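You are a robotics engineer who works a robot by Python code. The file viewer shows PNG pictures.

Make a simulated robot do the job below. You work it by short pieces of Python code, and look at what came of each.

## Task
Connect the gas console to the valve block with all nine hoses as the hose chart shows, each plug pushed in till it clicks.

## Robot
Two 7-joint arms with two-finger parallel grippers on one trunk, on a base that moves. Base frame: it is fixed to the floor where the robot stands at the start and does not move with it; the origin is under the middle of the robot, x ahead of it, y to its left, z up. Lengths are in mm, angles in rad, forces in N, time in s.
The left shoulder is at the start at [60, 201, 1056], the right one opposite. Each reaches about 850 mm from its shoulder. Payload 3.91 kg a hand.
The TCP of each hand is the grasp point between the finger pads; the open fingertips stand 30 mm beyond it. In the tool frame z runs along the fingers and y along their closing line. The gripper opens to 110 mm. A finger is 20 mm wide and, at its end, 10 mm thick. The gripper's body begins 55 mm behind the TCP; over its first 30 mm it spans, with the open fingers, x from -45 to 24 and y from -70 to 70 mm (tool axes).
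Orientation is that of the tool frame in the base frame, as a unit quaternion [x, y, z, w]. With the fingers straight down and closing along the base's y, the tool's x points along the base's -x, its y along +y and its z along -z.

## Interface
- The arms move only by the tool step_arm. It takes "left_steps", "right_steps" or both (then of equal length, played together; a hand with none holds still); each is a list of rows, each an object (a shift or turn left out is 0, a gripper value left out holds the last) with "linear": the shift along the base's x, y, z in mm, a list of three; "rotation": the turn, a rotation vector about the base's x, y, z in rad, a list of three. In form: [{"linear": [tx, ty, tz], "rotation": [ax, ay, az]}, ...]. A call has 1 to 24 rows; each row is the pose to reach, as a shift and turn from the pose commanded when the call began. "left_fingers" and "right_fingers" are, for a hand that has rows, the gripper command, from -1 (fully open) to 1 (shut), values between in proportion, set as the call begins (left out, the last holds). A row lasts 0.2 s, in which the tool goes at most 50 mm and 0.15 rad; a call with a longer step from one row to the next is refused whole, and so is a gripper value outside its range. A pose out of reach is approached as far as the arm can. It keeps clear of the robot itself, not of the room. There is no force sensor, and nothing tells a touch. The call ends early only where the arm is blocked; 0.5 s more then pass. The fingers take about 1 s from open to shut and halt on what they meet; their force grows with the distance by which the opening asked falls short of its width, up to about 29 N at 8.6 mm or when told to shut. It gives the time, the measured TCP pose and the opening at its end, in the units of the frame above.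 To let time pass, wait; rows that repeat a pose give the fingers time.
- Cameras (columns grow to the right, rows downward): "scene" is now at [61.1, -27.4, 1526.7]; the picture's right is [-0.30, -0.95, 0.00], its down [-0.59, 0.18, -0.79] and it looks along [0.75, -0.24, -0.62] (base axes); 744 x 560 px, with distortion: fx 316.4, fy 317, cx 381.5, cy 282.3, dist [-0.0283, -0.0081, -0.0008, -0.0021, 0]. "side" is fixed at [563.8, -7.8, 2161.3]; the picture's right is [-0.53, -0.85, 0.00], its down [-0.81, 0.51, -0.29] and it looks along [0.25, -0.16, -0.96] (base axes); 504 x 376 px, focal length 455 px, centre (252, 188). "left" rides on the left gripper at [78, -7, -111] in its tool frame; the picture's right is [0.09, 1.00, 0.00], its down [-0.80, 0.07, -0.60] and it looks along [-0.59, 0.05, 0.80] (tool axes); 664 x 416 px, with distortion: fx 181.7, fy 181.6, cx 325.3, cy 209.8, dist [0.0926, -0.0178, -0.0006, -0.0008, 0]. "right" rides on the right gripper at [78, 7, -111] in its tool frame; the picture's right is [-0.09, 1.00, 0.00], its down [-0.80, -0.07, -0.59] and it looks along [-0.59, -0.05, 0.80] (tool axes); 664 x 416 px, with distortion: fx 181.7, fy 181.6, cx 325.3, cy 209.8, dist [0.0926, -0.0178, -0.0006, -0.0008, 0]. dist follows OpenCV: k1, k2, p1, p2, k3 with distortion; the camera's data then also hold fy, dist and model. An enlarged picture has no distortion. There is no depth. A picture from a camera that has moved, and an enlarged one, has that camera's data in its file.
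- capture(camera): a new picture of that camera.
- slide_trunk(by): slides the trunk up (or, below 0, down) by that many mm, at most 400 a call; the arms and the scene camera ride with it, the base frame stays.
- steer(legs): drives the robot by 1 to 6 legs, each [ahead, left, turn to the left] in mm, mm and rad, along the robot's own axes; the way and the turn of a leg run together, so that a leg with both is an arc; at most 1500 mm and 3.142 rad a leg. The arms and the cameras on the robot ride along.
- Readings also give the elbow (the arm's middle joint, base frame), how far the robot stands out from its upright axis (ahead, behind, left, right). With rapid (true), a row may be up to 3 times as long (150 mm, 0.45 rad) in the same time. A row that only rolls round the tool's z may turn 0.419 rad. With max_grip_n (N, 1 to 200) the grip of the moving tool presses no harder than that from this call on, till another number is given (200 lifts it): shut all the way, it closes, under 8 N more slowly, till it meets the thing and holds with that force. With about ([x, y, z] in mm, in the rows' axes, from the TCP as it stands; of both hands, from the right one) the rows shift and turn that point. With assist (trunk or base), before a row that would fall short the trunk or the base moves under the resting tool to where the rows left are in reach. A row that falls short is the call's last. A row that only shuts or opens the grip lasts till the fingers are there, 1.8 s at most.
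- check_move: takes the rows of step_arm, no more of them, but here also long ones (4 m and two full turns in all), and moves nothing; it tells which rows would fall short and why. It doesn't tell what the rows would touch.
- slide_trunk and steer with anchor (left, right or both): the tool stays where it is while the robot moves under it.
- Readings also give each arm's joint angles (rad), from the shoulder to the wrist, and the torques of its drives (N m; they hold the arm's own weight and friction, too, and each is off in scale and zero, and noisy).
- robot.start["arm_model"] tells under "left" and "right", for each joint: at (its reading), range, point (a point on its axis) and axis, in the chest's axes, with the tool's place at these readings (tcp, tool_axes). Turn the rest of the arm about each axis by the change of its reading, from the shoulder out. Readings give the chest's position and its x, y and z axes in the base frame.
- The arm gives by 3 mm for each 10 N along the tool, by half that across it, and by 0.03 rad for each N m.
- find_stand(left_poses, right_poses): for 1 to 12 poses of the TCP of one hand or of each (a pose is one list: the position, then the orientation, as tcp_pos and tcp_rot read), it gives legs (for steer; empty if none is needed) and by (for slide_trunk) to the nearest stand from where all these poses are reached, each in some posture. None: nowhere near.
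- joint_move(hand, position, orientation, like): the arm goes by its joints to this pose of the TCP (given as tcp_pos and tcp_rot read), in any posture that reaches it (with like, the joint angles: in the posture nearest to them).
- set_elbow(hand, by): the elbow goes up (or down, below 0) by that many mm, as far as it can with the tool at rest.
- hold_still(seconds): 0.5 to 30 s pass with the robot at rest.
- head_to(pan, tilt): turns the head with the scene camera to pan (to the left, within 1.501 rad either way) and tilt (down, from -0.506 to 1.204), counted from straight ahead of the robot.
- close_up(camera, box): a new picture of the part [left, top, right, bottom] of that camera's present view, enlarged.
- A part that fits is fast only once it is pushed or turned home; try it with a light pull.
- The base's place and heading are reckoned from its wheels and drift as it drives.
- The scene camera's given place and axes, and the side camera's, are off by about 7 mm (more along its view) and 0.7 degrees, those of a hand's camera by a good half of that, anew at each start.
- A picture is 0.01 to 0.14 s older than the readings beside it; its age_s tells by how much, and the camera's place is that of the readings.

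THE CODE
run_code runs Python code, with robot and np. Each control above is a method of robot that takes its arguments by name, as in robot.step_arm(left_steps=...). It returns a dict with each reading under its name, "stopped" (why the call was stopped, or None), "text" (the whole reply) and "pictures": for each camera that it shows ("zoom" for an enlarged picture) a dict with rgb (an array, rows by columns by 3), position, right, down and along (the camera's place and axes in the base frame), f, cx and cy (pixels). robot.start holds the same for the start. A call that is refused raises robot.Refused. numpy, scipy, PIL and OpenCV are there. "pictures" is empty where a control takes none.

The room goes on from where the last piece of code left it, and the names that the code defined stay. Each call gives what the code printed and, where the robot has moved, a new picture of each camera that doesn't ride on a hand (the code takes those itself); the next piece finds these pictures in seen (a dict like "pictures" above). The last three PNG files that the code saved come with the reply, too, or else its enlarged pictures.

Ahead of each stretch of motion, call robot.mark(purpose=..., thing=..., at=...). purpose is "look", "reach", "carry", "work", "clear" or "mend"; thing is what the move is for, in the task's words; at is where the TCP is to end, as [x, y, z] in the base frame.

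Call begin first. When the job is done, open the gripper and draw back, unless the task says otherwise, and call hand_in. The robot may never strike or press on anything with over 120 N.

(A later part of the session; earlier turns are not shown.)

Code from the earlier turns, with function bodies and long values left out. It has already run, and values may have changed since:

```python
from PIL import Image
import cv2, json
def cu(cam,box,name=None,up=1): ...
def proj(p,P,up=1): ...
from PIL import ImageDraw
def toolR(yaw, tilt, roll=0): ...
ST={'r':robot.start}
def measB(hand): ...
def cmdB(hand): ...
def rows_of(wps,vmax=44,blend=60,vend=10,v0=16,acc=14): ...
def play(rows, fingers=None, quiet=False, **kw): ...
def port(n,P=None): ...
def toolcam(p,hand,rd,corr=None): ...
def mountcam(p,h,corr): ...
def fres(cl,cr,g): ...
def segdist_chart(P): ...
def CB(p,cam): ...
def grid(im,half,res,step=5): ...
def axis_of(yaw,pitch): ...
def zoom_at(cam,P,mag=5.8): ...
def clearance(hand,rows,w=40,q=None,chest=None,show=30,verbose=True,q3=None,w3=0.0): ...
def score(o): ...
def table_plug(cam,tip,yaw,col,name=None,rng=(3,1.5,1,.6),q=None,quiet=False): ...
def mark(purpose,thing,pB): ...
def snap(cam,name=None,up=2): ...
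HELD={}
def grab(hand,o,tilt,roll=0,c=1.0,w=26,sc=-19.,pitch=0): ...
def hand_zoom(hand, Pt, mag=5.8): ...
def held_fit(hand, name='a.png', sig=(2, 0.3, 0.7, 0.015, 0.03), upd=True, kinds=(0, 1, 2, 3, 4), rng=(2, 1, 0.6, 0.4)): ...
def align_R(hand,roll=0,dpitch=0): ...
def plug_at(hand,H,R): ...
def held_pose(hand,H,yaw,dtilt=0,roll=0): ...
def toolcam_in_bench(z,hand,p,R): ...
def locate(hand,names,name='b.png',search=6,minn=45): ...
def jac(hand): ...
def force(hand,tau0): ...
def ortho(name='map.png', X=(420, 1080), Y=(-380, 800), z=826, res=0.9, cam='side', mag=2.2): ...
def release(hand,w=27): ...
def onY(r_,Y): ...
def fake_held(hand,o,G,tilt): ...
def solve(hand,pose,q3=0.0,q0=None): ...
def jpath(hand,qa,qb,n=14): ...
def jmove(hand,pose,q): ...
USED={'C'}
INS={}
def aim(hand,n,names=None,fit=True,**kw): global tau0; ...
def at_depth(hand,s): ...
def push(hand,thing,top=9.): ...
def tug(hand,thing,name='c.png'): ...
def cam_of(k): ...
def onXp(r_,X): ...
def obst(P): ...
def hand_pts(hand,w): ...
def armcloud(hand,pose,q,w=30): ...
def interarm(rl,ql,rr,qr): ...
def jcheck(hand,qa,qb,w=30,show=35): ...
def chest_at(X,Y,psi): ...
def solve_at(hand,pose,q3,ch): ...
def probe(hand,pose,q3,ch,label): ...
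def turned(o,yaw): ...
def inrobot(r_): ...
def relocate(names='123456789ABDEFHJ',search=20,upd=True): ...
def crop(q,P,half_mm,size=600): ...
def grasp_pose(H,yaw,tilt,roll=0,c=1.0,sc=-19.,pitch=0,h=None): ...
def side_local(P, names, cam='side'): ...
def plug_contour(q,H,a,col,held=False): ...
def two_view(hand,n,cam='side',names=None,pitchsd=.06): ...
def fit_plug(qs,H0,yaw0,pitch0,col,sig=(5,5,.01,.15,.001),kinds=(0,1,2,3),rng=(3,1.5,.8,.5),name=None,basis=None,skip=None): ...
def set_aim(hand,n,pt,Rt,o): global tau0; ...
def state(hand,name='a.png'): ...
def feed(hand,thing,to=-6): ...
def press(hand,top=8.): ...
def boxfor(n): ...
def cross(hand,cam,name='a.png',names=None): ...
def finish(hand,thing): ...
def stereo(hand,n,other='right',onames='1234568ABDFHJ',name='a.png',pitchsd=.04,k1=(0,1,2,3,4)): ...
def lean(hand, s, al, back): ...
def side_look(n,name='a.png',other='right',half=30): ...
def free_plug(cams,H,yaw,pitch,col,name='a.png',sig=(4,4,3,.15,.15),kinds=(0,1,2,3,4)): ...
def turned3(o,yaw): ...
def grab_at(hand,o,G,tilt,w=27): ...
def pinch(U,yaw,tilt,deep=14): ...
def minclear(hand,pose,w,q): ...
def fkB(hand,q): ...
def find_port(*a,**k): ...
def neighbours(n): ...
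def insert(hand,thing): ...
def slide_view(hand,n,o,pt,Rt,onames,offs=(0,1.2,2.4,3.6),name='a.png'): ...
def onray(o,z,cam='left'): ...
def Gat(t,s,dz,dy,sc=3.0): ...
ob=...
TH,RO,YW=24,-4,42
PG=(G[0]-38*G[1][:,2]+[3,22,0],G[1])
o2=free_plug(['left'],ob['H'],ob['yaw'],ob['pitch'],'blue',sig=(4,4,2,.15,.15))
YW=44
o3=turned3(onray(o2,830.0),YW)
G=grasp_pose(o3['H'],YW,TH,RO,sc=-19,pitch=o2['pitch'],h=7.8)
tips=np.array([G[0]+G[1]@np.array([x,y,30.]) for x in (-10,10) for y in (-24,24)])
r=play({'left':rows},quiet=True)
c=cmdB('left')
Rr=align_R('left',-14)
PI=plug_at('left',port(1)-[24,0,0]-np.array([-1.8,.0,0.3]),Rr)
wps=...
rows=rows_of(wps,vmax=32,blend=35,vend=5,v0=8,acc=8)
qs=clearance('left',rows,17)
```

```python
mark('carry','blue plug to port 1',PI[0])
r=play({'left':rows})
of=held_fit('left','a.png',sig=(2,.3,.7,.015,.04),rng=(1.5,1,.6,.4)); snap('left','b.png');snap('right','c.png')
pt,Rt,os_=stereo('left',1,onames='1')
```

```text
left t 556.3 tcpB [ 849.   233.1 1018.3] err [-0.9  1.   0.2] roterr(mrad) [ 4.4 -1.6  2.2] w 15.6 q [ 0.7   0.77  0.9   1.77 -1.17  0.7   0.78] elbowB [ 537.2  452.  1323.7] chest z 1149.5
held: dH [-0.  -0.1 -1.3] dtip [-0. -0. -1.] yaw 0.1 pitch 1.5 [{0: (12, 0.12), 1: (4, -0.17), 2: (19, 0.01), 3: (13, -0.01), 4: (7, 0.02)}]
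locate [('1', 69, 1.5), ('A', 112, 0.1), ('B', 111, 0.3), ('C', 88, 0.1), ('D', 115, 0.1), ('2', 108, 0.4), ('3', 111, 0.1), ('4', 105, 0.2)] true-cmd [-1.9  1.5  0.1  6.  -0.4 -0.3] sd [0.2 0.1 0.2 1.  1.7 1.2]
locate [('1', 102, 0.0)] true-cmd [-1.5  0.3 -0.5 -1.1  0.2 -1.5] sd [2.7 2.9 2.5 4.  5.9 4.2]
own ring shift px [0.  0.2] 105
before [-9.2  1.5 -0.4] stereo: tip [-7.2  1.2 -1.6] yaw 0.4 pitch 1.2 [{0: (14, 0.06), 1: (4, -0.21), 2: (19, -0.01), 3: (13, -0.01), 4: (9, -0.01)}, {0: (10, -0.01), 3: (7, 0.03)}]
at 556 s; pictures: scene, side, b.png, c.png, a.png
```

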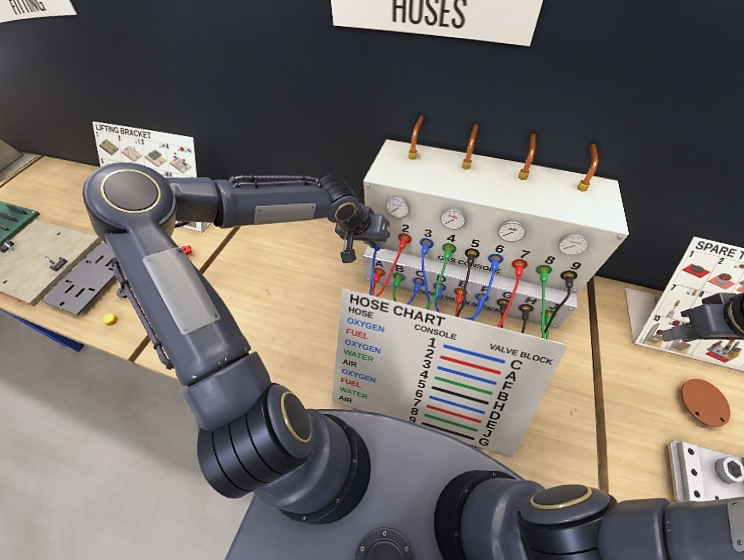

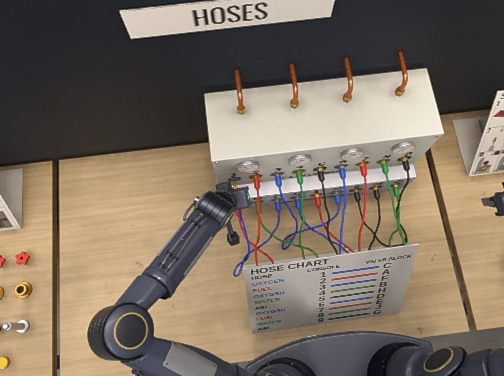

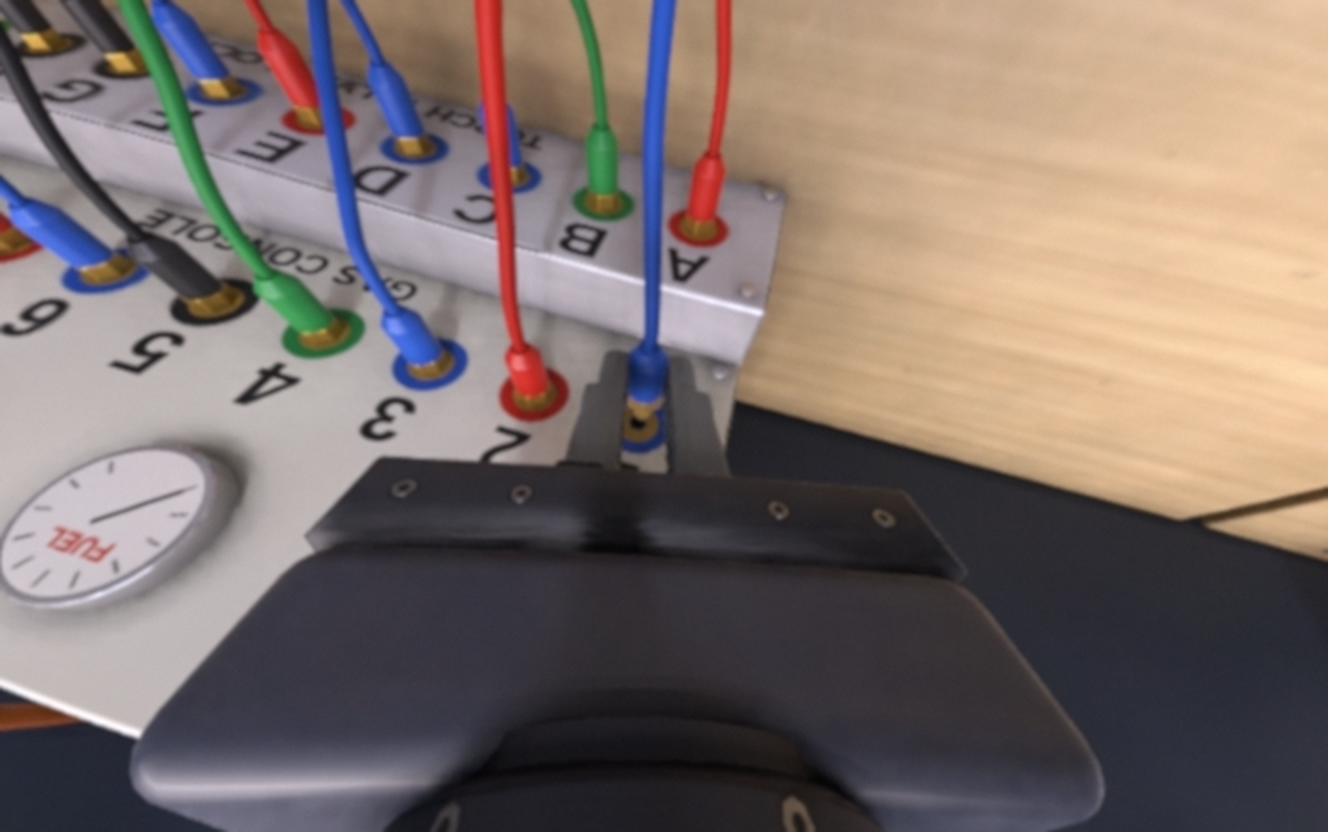

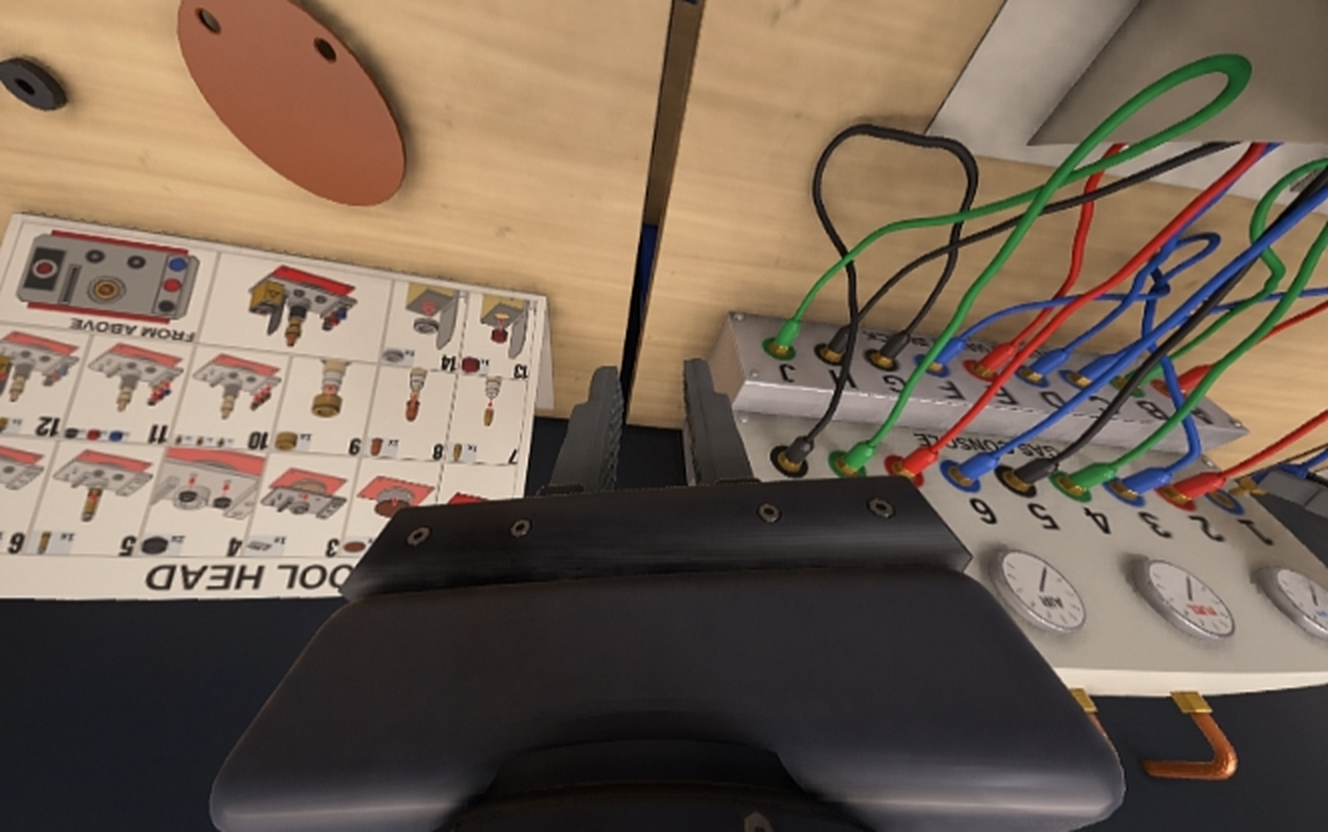

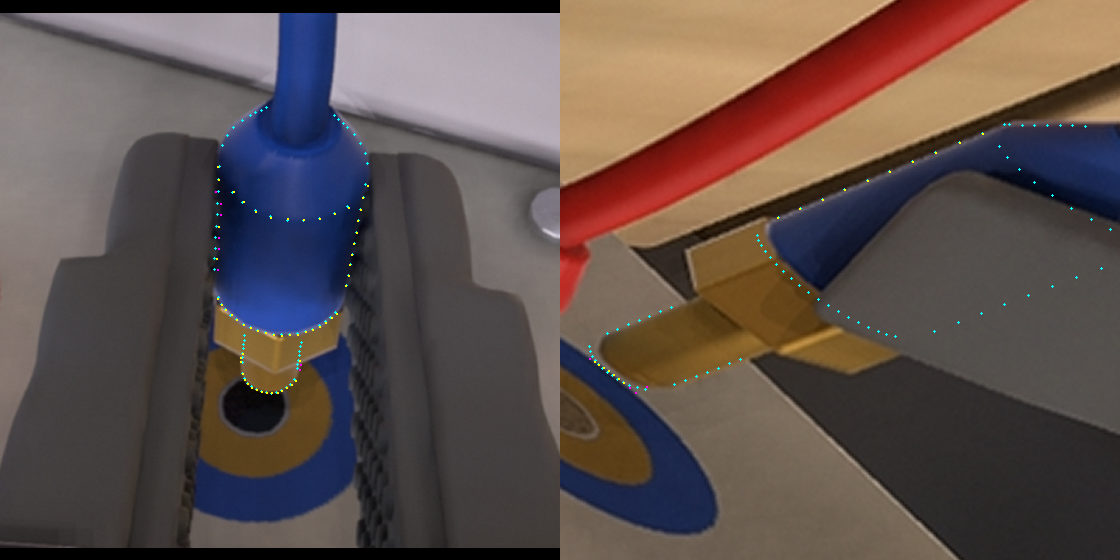

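```python
v=slide_view('left',1,os_,pt,Rt,'1234DEFG56',offs=(-1.8,-1.2,-0.6,0)); print(v)
```

```text
locate [('1', 104, 0.2), ('2', 87, 0.5), ('3', 90, 0.2), ('4', 100, 0.0), ('D', 96, 0.2), ('E', 102, 0.2), ('F', 99, 0.1), ('G', 116, 0.2), ('5', 110, 0.2), ('6', 112, 0.3)] true-cmd [-2.2 -0.7  2.6 -5.4  0.3 -1.6] sd [0.9 0.5 0.9 1.4 2.2 1.4]
[ 0.8 -0.1 -0.5]
at 556 s; pictures: t.png, a.png
```

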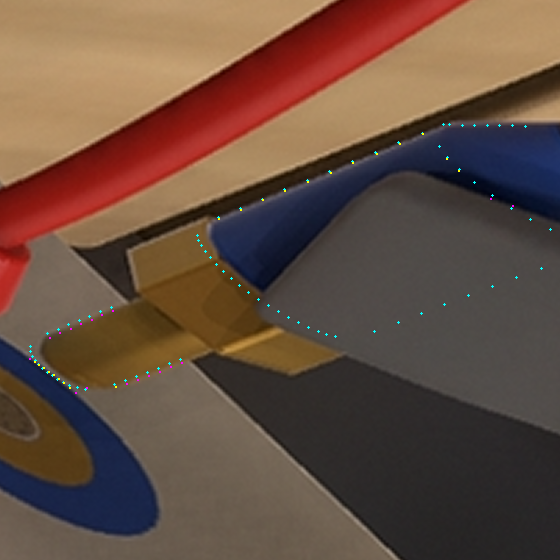

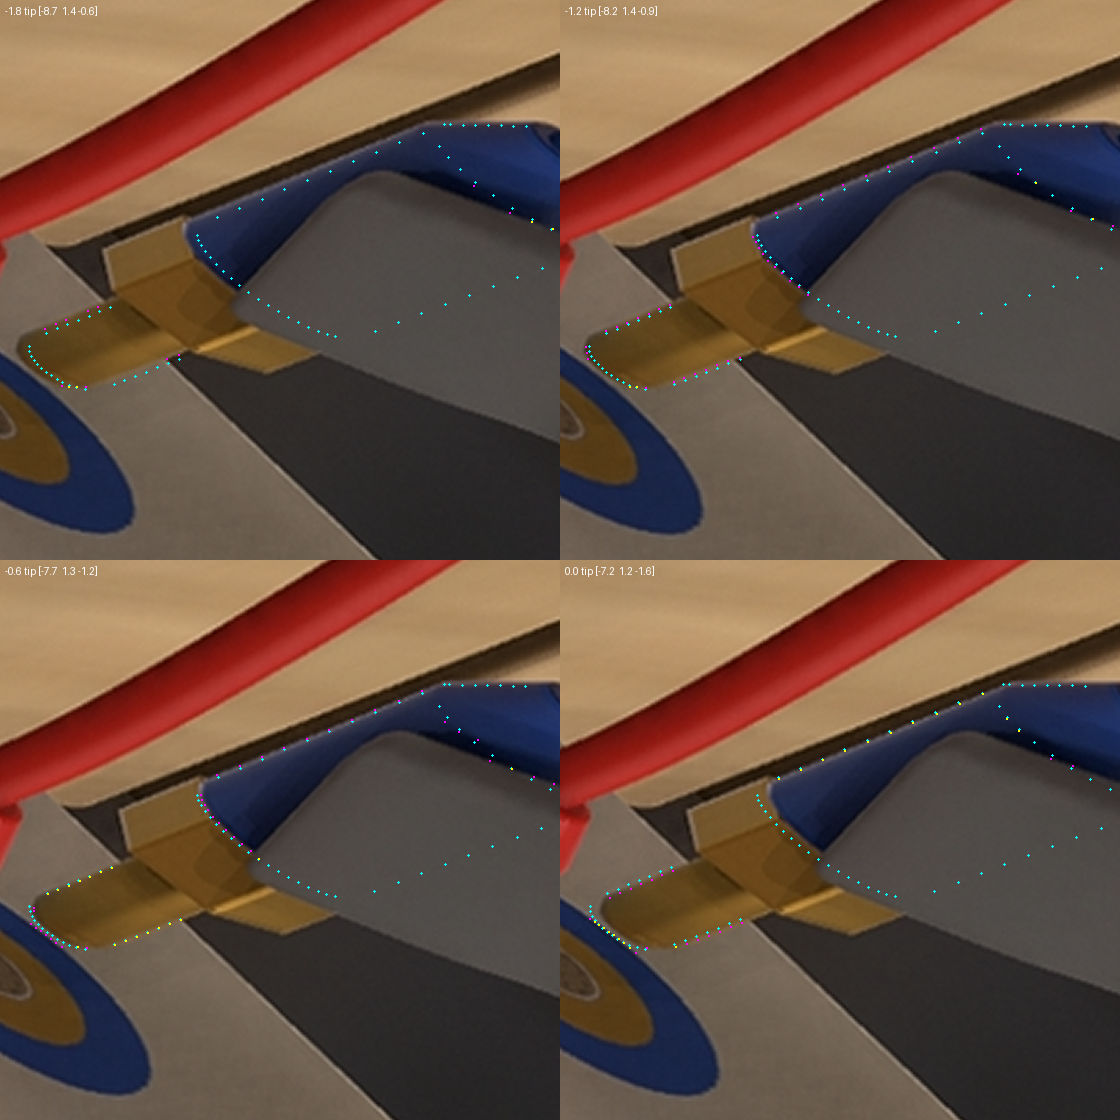

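```python
oo=dict(os_); oo['H']=os_['H']-0.85*v
set_aim('left',1,pt,Rt,oo); print(INS['left']['tip'])
print(minclear('left',at_depth('left',0),17,np.array(ST['r']['left_joint angles']))[0])
ok=insert('left','blue plug into port 1'); print(ok)
```

```text
[-7.9  1.3 -1.1]
[(7, 'body-console'), (7, 'fing-console'), (12, 'body-gauge')]
locate [('A', 115, 0.3), ('B', 112, 0.1), ('C', 88, 0.5), ('D', 113, 0.1), ('2', 108, 0.3), ('3', 112, 0.0), ('4', 104, 0.2)] true-cmd [-2.8  1.6  0.5  3.2  3.1 -2.7] sd [0.2 0.1 0.1 1.  1.6 1.1]
H-port [-7.   0.1  0.3] slip [-0.1  0.   0. ] pitch -0.5 depth -6.51 [{2: (19, 0.0), 4: (9, 0.02)}] F [3.4 0.2 1. ] lag 0.8
locate [('2', 108, 0.2), ('3', 111, 0.4), ('4', 106, 0.2)] true-cmd [-9.2  1.3 -0.2  4.5  0.  -6.8] sd [1.3 0.5 0.9 3.8 6.  5.4]
H-port [ 0.8 -0.2 -0.3] slip [0.1 0.1 0. ] pitch 0.1 depth 0.43 [{2: (19, -0.0), 4: (8, -0.01)}] F [16.1  0.2  1. ] lag 7.2
err [ 2.3 -0.1 -1. ]
locate [('A', 112, 0.2), ('B', 113, 0.1), ('C', 79, 0.2), ('D', 113, 0.1), ('2', 106, 0.1), ('3', 111, 0.0), ('4', 104, 0.1)] true-cmd [ 1.6  1.4  0.   3.9 -2.4  0.2] sd [0.2 0.1 0.1 1.  1.6 1.1]
H-port [ 0.2 -0.  -0. ] slip [0.2 0.  0. ] pitch 0.5 depth 0.16 [{2: (19, -0.01), 4: (6, 0.01)}] F [-5.7 -1.8  2.6] lag -3.5
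HOLDS
True
at 560 s; pictures: scene, side, a.png, b.png, c.png
```

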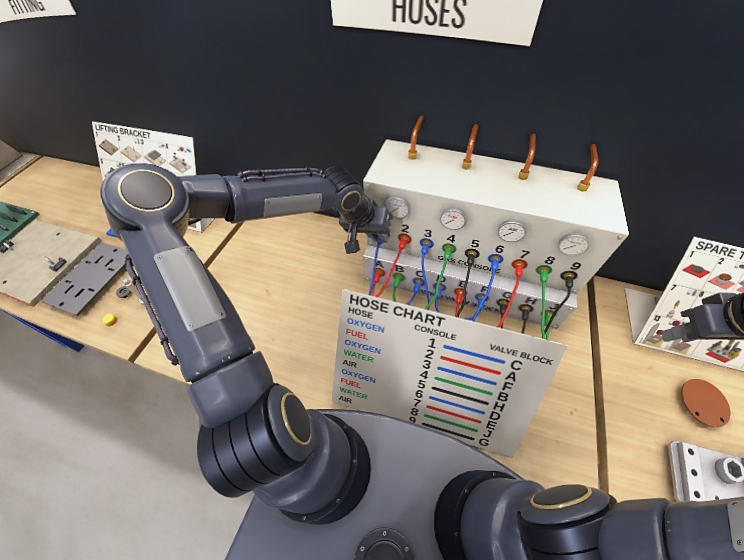

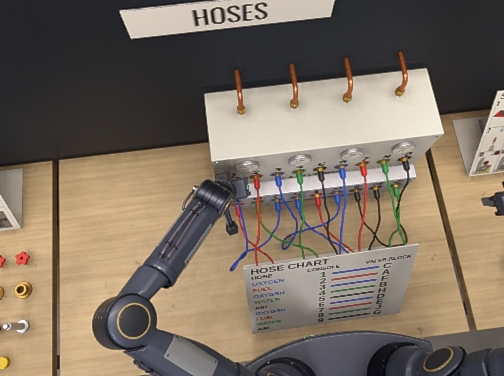

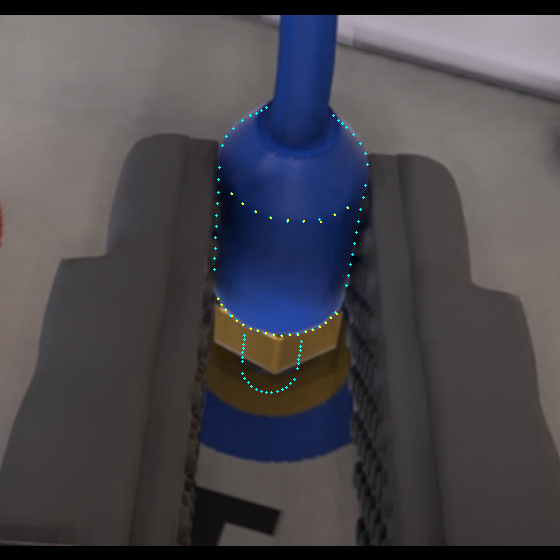

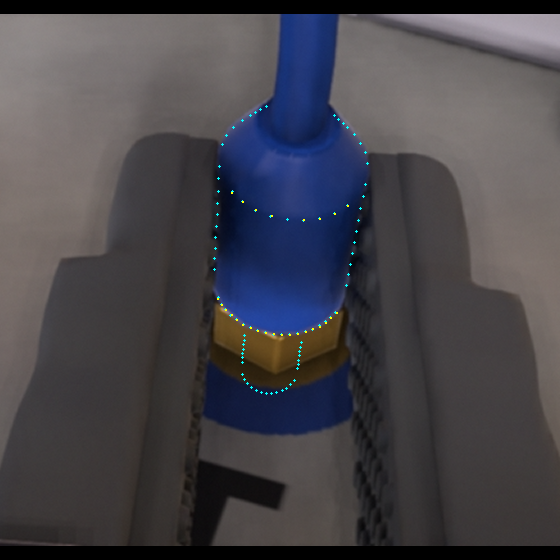

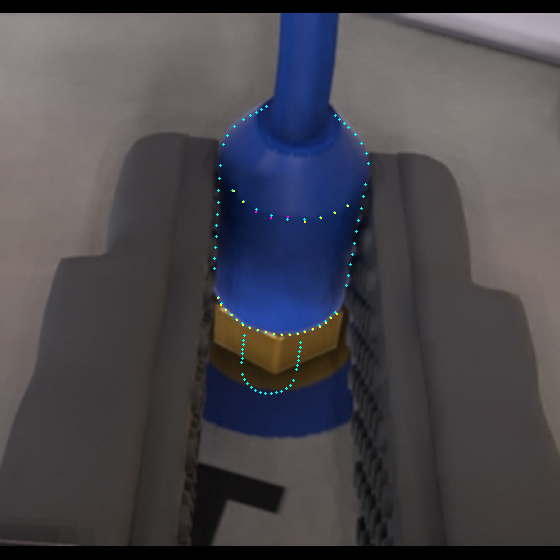

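```python
c=cmdB('left'); c=(c[0]+[2.5,0,0],c[1])
END=(np.array([735,455,1085.]),toolR(-22,12))
wps=[c,(c[0]-45*c[1][:,2],c[1]),(np.array([800,340,1085.]),toolR(-8,16,-6)),END]
rows=rows_of(wps,vmax=42,blend=45,vend=8,v0=10,acc=11)
qs=clearance('left',rows,27); clearance('left',rows[4:],110,q=qs[4])
mark('clear','blue plug in port 1',END[0])
release('left',27)
wps[0]=cmdB('left'); rows=rows_of(wps,vmax=42,blend=45,vend=8,v0=10,acc=11)
rows=rows_of(wps,vmax=42,blend=45,vend=8,v0=10,acc=11)
r=play({'left':rows[:4]},quiet=True)
r=play({'left':rows[4:],'right':[cmdB('right')]},fingers={'left':-1,'right':-1})
snap('left','b.png'); snap('right','c.png')
ortho('a.png',X=(600,1020),Y=(-330,330),res=0.5,mag=4)
```

```text
11 rows; {'fing-console': (11, 0), 'fing-gauge': (28, 0), 'fing-2': (26, 0), 'fing-1': (3, 0), 'body-console': (11, 0), 'body-gauge': (17, 0)} | q_end [ 1.4   0.56  1.28  1.67 -0.84  1.15 -0.35] elbow [ 391.9  489.5 1355.6] min|q6| 0.78 max dq 0.15
7 rows; {} | q_end [ 1.4   0.56  1.28  1.67 -0.84  1.15 -0.35] elbow [ 391.9  489.5 1355.6] min|q6| 0.99 max dq 0.15
left t 564.0 tcpB [ 735.3  455.7 1085.1] err [0.3 0.7 0.1] roterr(mrad) [ 0.3  4.1 -1.1] w 110.1 q [ 1.4   0.57  1.29  1.67 -0.85  1.16 -0.34] elbowB [ 391.9  491.8 1356.8] chest z 1147.6
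right t 564.0 tcpB [ 739.3 -400.4 1091.9] err [-0.7 -0.4  1.9] roterr(mrad) [-0.3 -2.   1.8] w 109.8 q [ 0.98  0.28  0.6   1.7  -0.39  0.89 -0.53] elbowB [ 412.8 -359.9 1424.8] chest z 1147.6
at 564 s; pictures: scene, side, b.png, c.png, a.png
```

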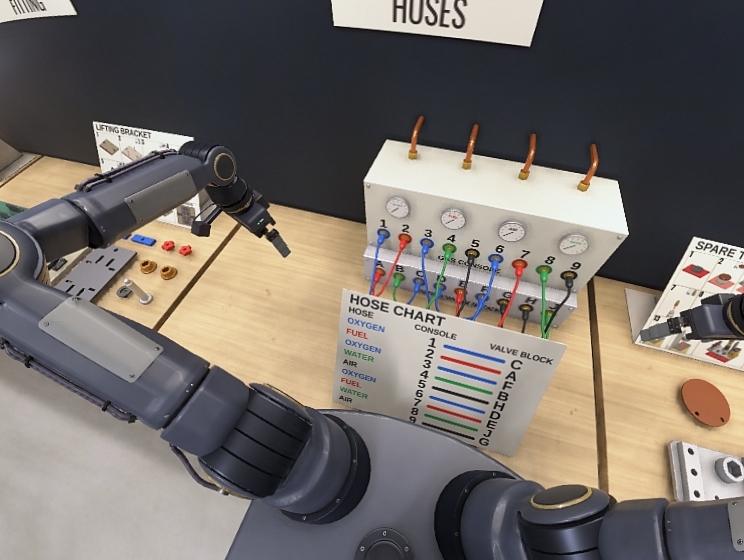

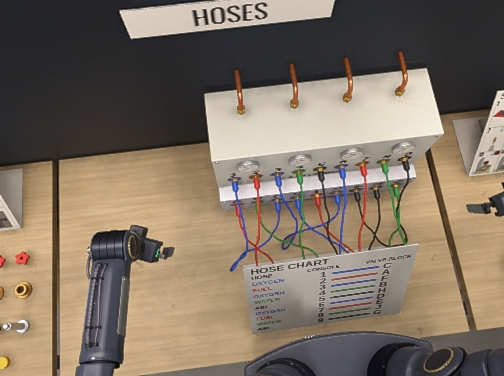

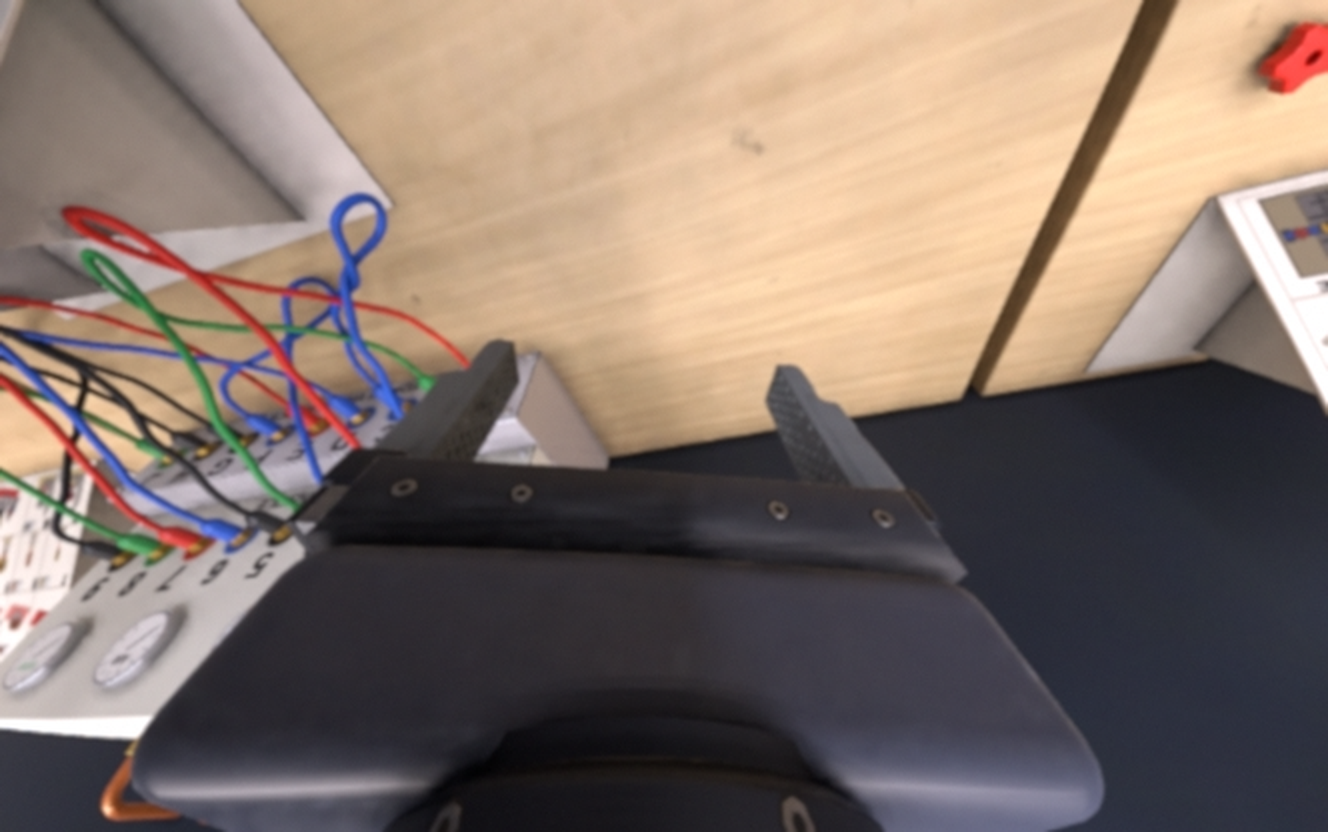

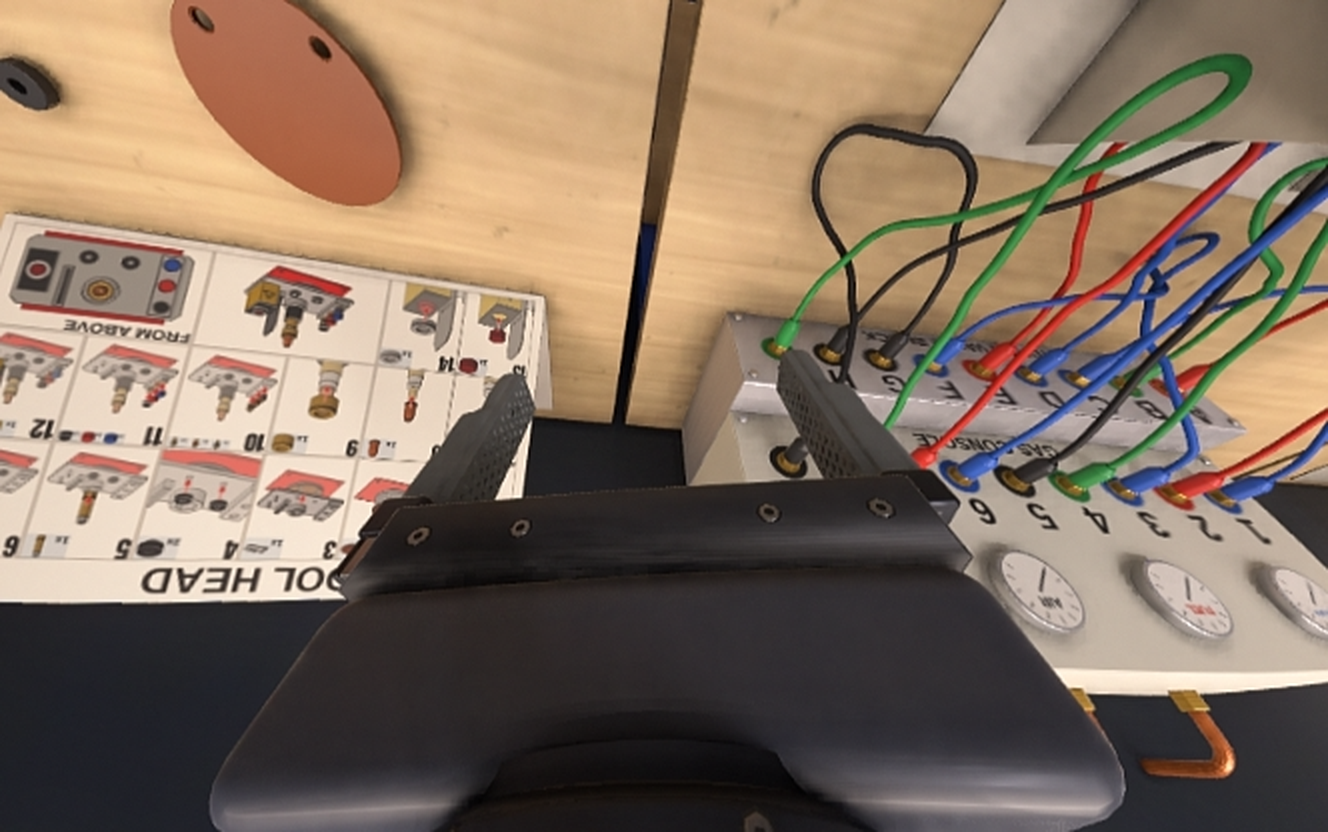

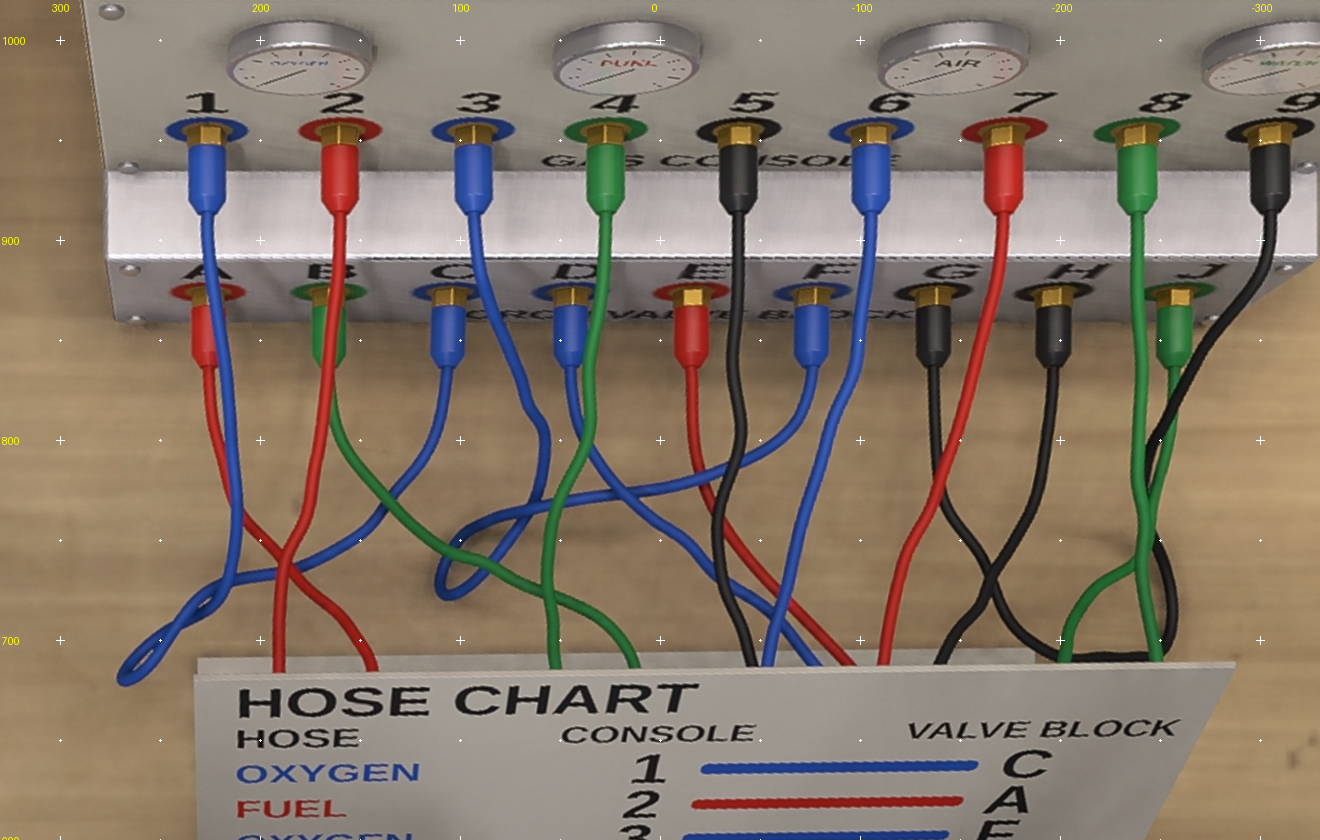

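```python
Image.fromarray(cu('scene',[325,280,575,468])['rgb']).save('a.png')
cols=dict(zip('123456789',['blue','red','blue','green','black','blue','red','green','black'])); cols.update(zip('ABCDEFGHJ',['red','green','blue','blue','red','blue','black','black','green']))
tiles=[]
for row in ('123456789','ABCDEFGHJ'):
    t=[]
    for n in row:
        P=port(n if n.isalpha() else int(n)); q=zoom_at('side',P+[-10,0,0])
        xs=np.arange(14,-46,-.25); ys=np.arange(18,-18,-.25); A,B=np.meshgrid(ys,xs)
        u=(proj(q,P+np.stack([B.ravel(),A.ravel(),0*A.ravel()],1))-.5).astype(np.float32).reshape(A.shape+(2,))
        im=Image.fromarray(cv2.remap(q['rgb'],u[...,0],u[...,1],cv2.INTER_CUBIC)); d=ImageDraw.Draw(im); d.text((3,3),n,fill='yellow')
        for x in (0,-6,-38): d.line([(0,(14-x)*4),(14,(14-x)*4)],fill='cyan'); d.line([(130,(14-x)*4),(144,(14-x)*4)],fill='cyan')
        t.append(np.array(im))
    tiles.append(np.hstack(t))
Image.fromarray(np.vstack(tiles)).save('b.png')
s0=robot.start['pictures']['side']['rgb']; s1=robot.capture(camera='side')['pictures']['side']['rgb']
Image.fromarray(np.hstack([s0,s1])).resize((1512,564),Image.LANCZOS).save('c.png'); print(sorted(USED),len(USED))
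```

```text
['1', '2', '3', '4', '5', '6', '7', '8', '9', 'A', 'B', 'C', 'D', 'E', 'F', 'G', 'H', 'J'] 18
at 564 s; pictures: a.png, b.png, c.png
```

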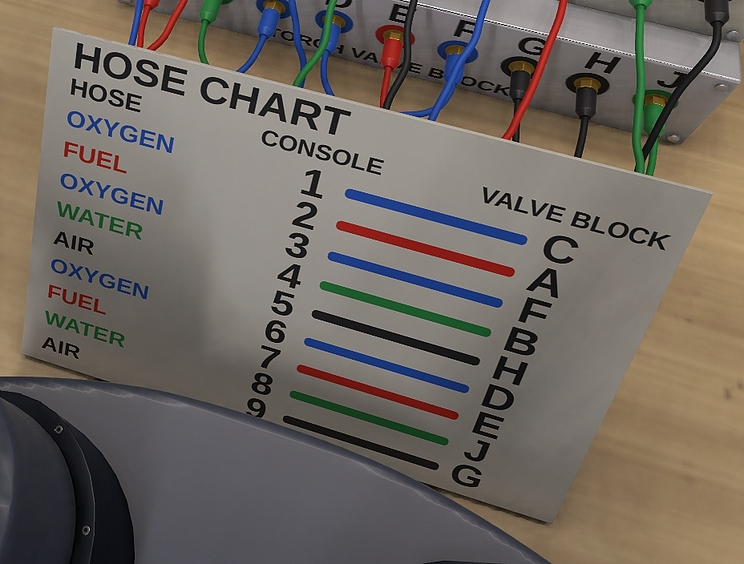

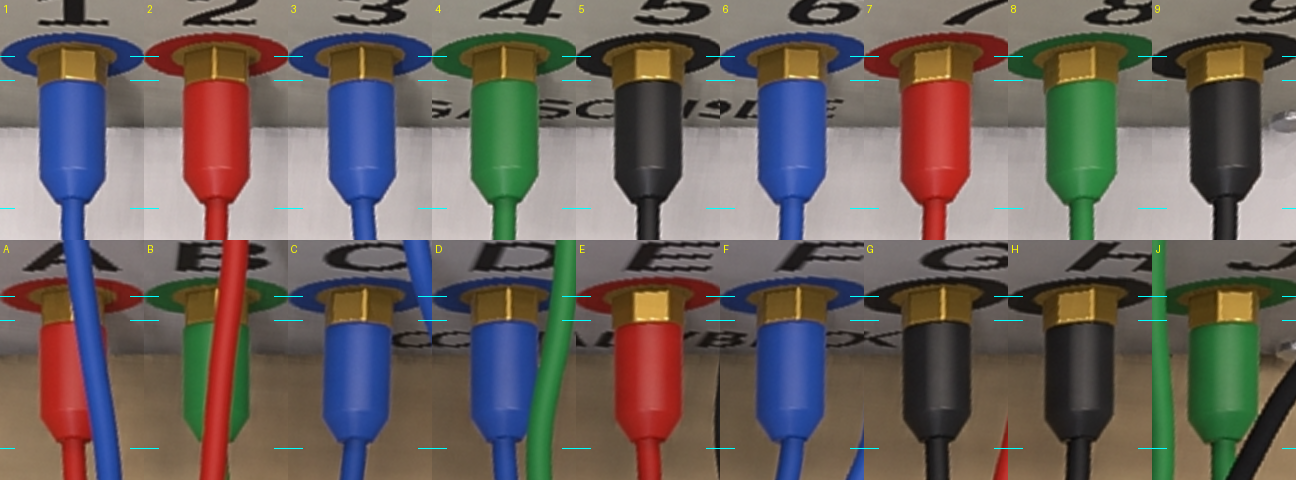

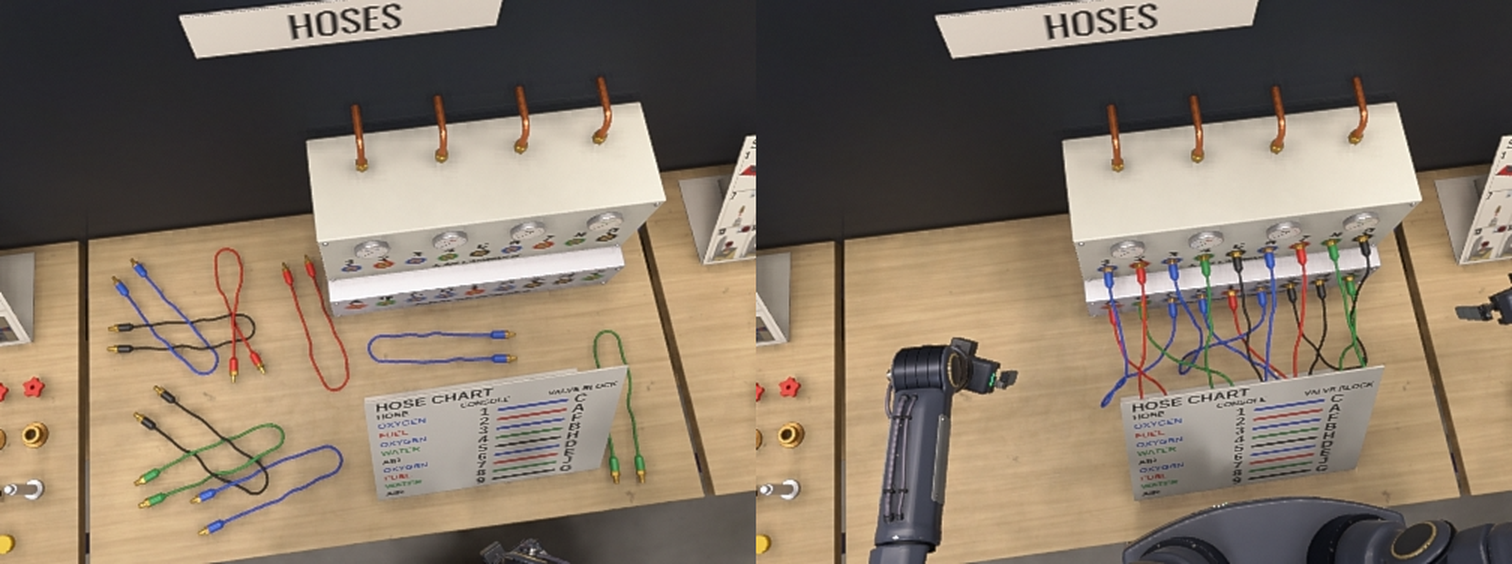

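Request:
hand_in()

```text
Handed in.
```

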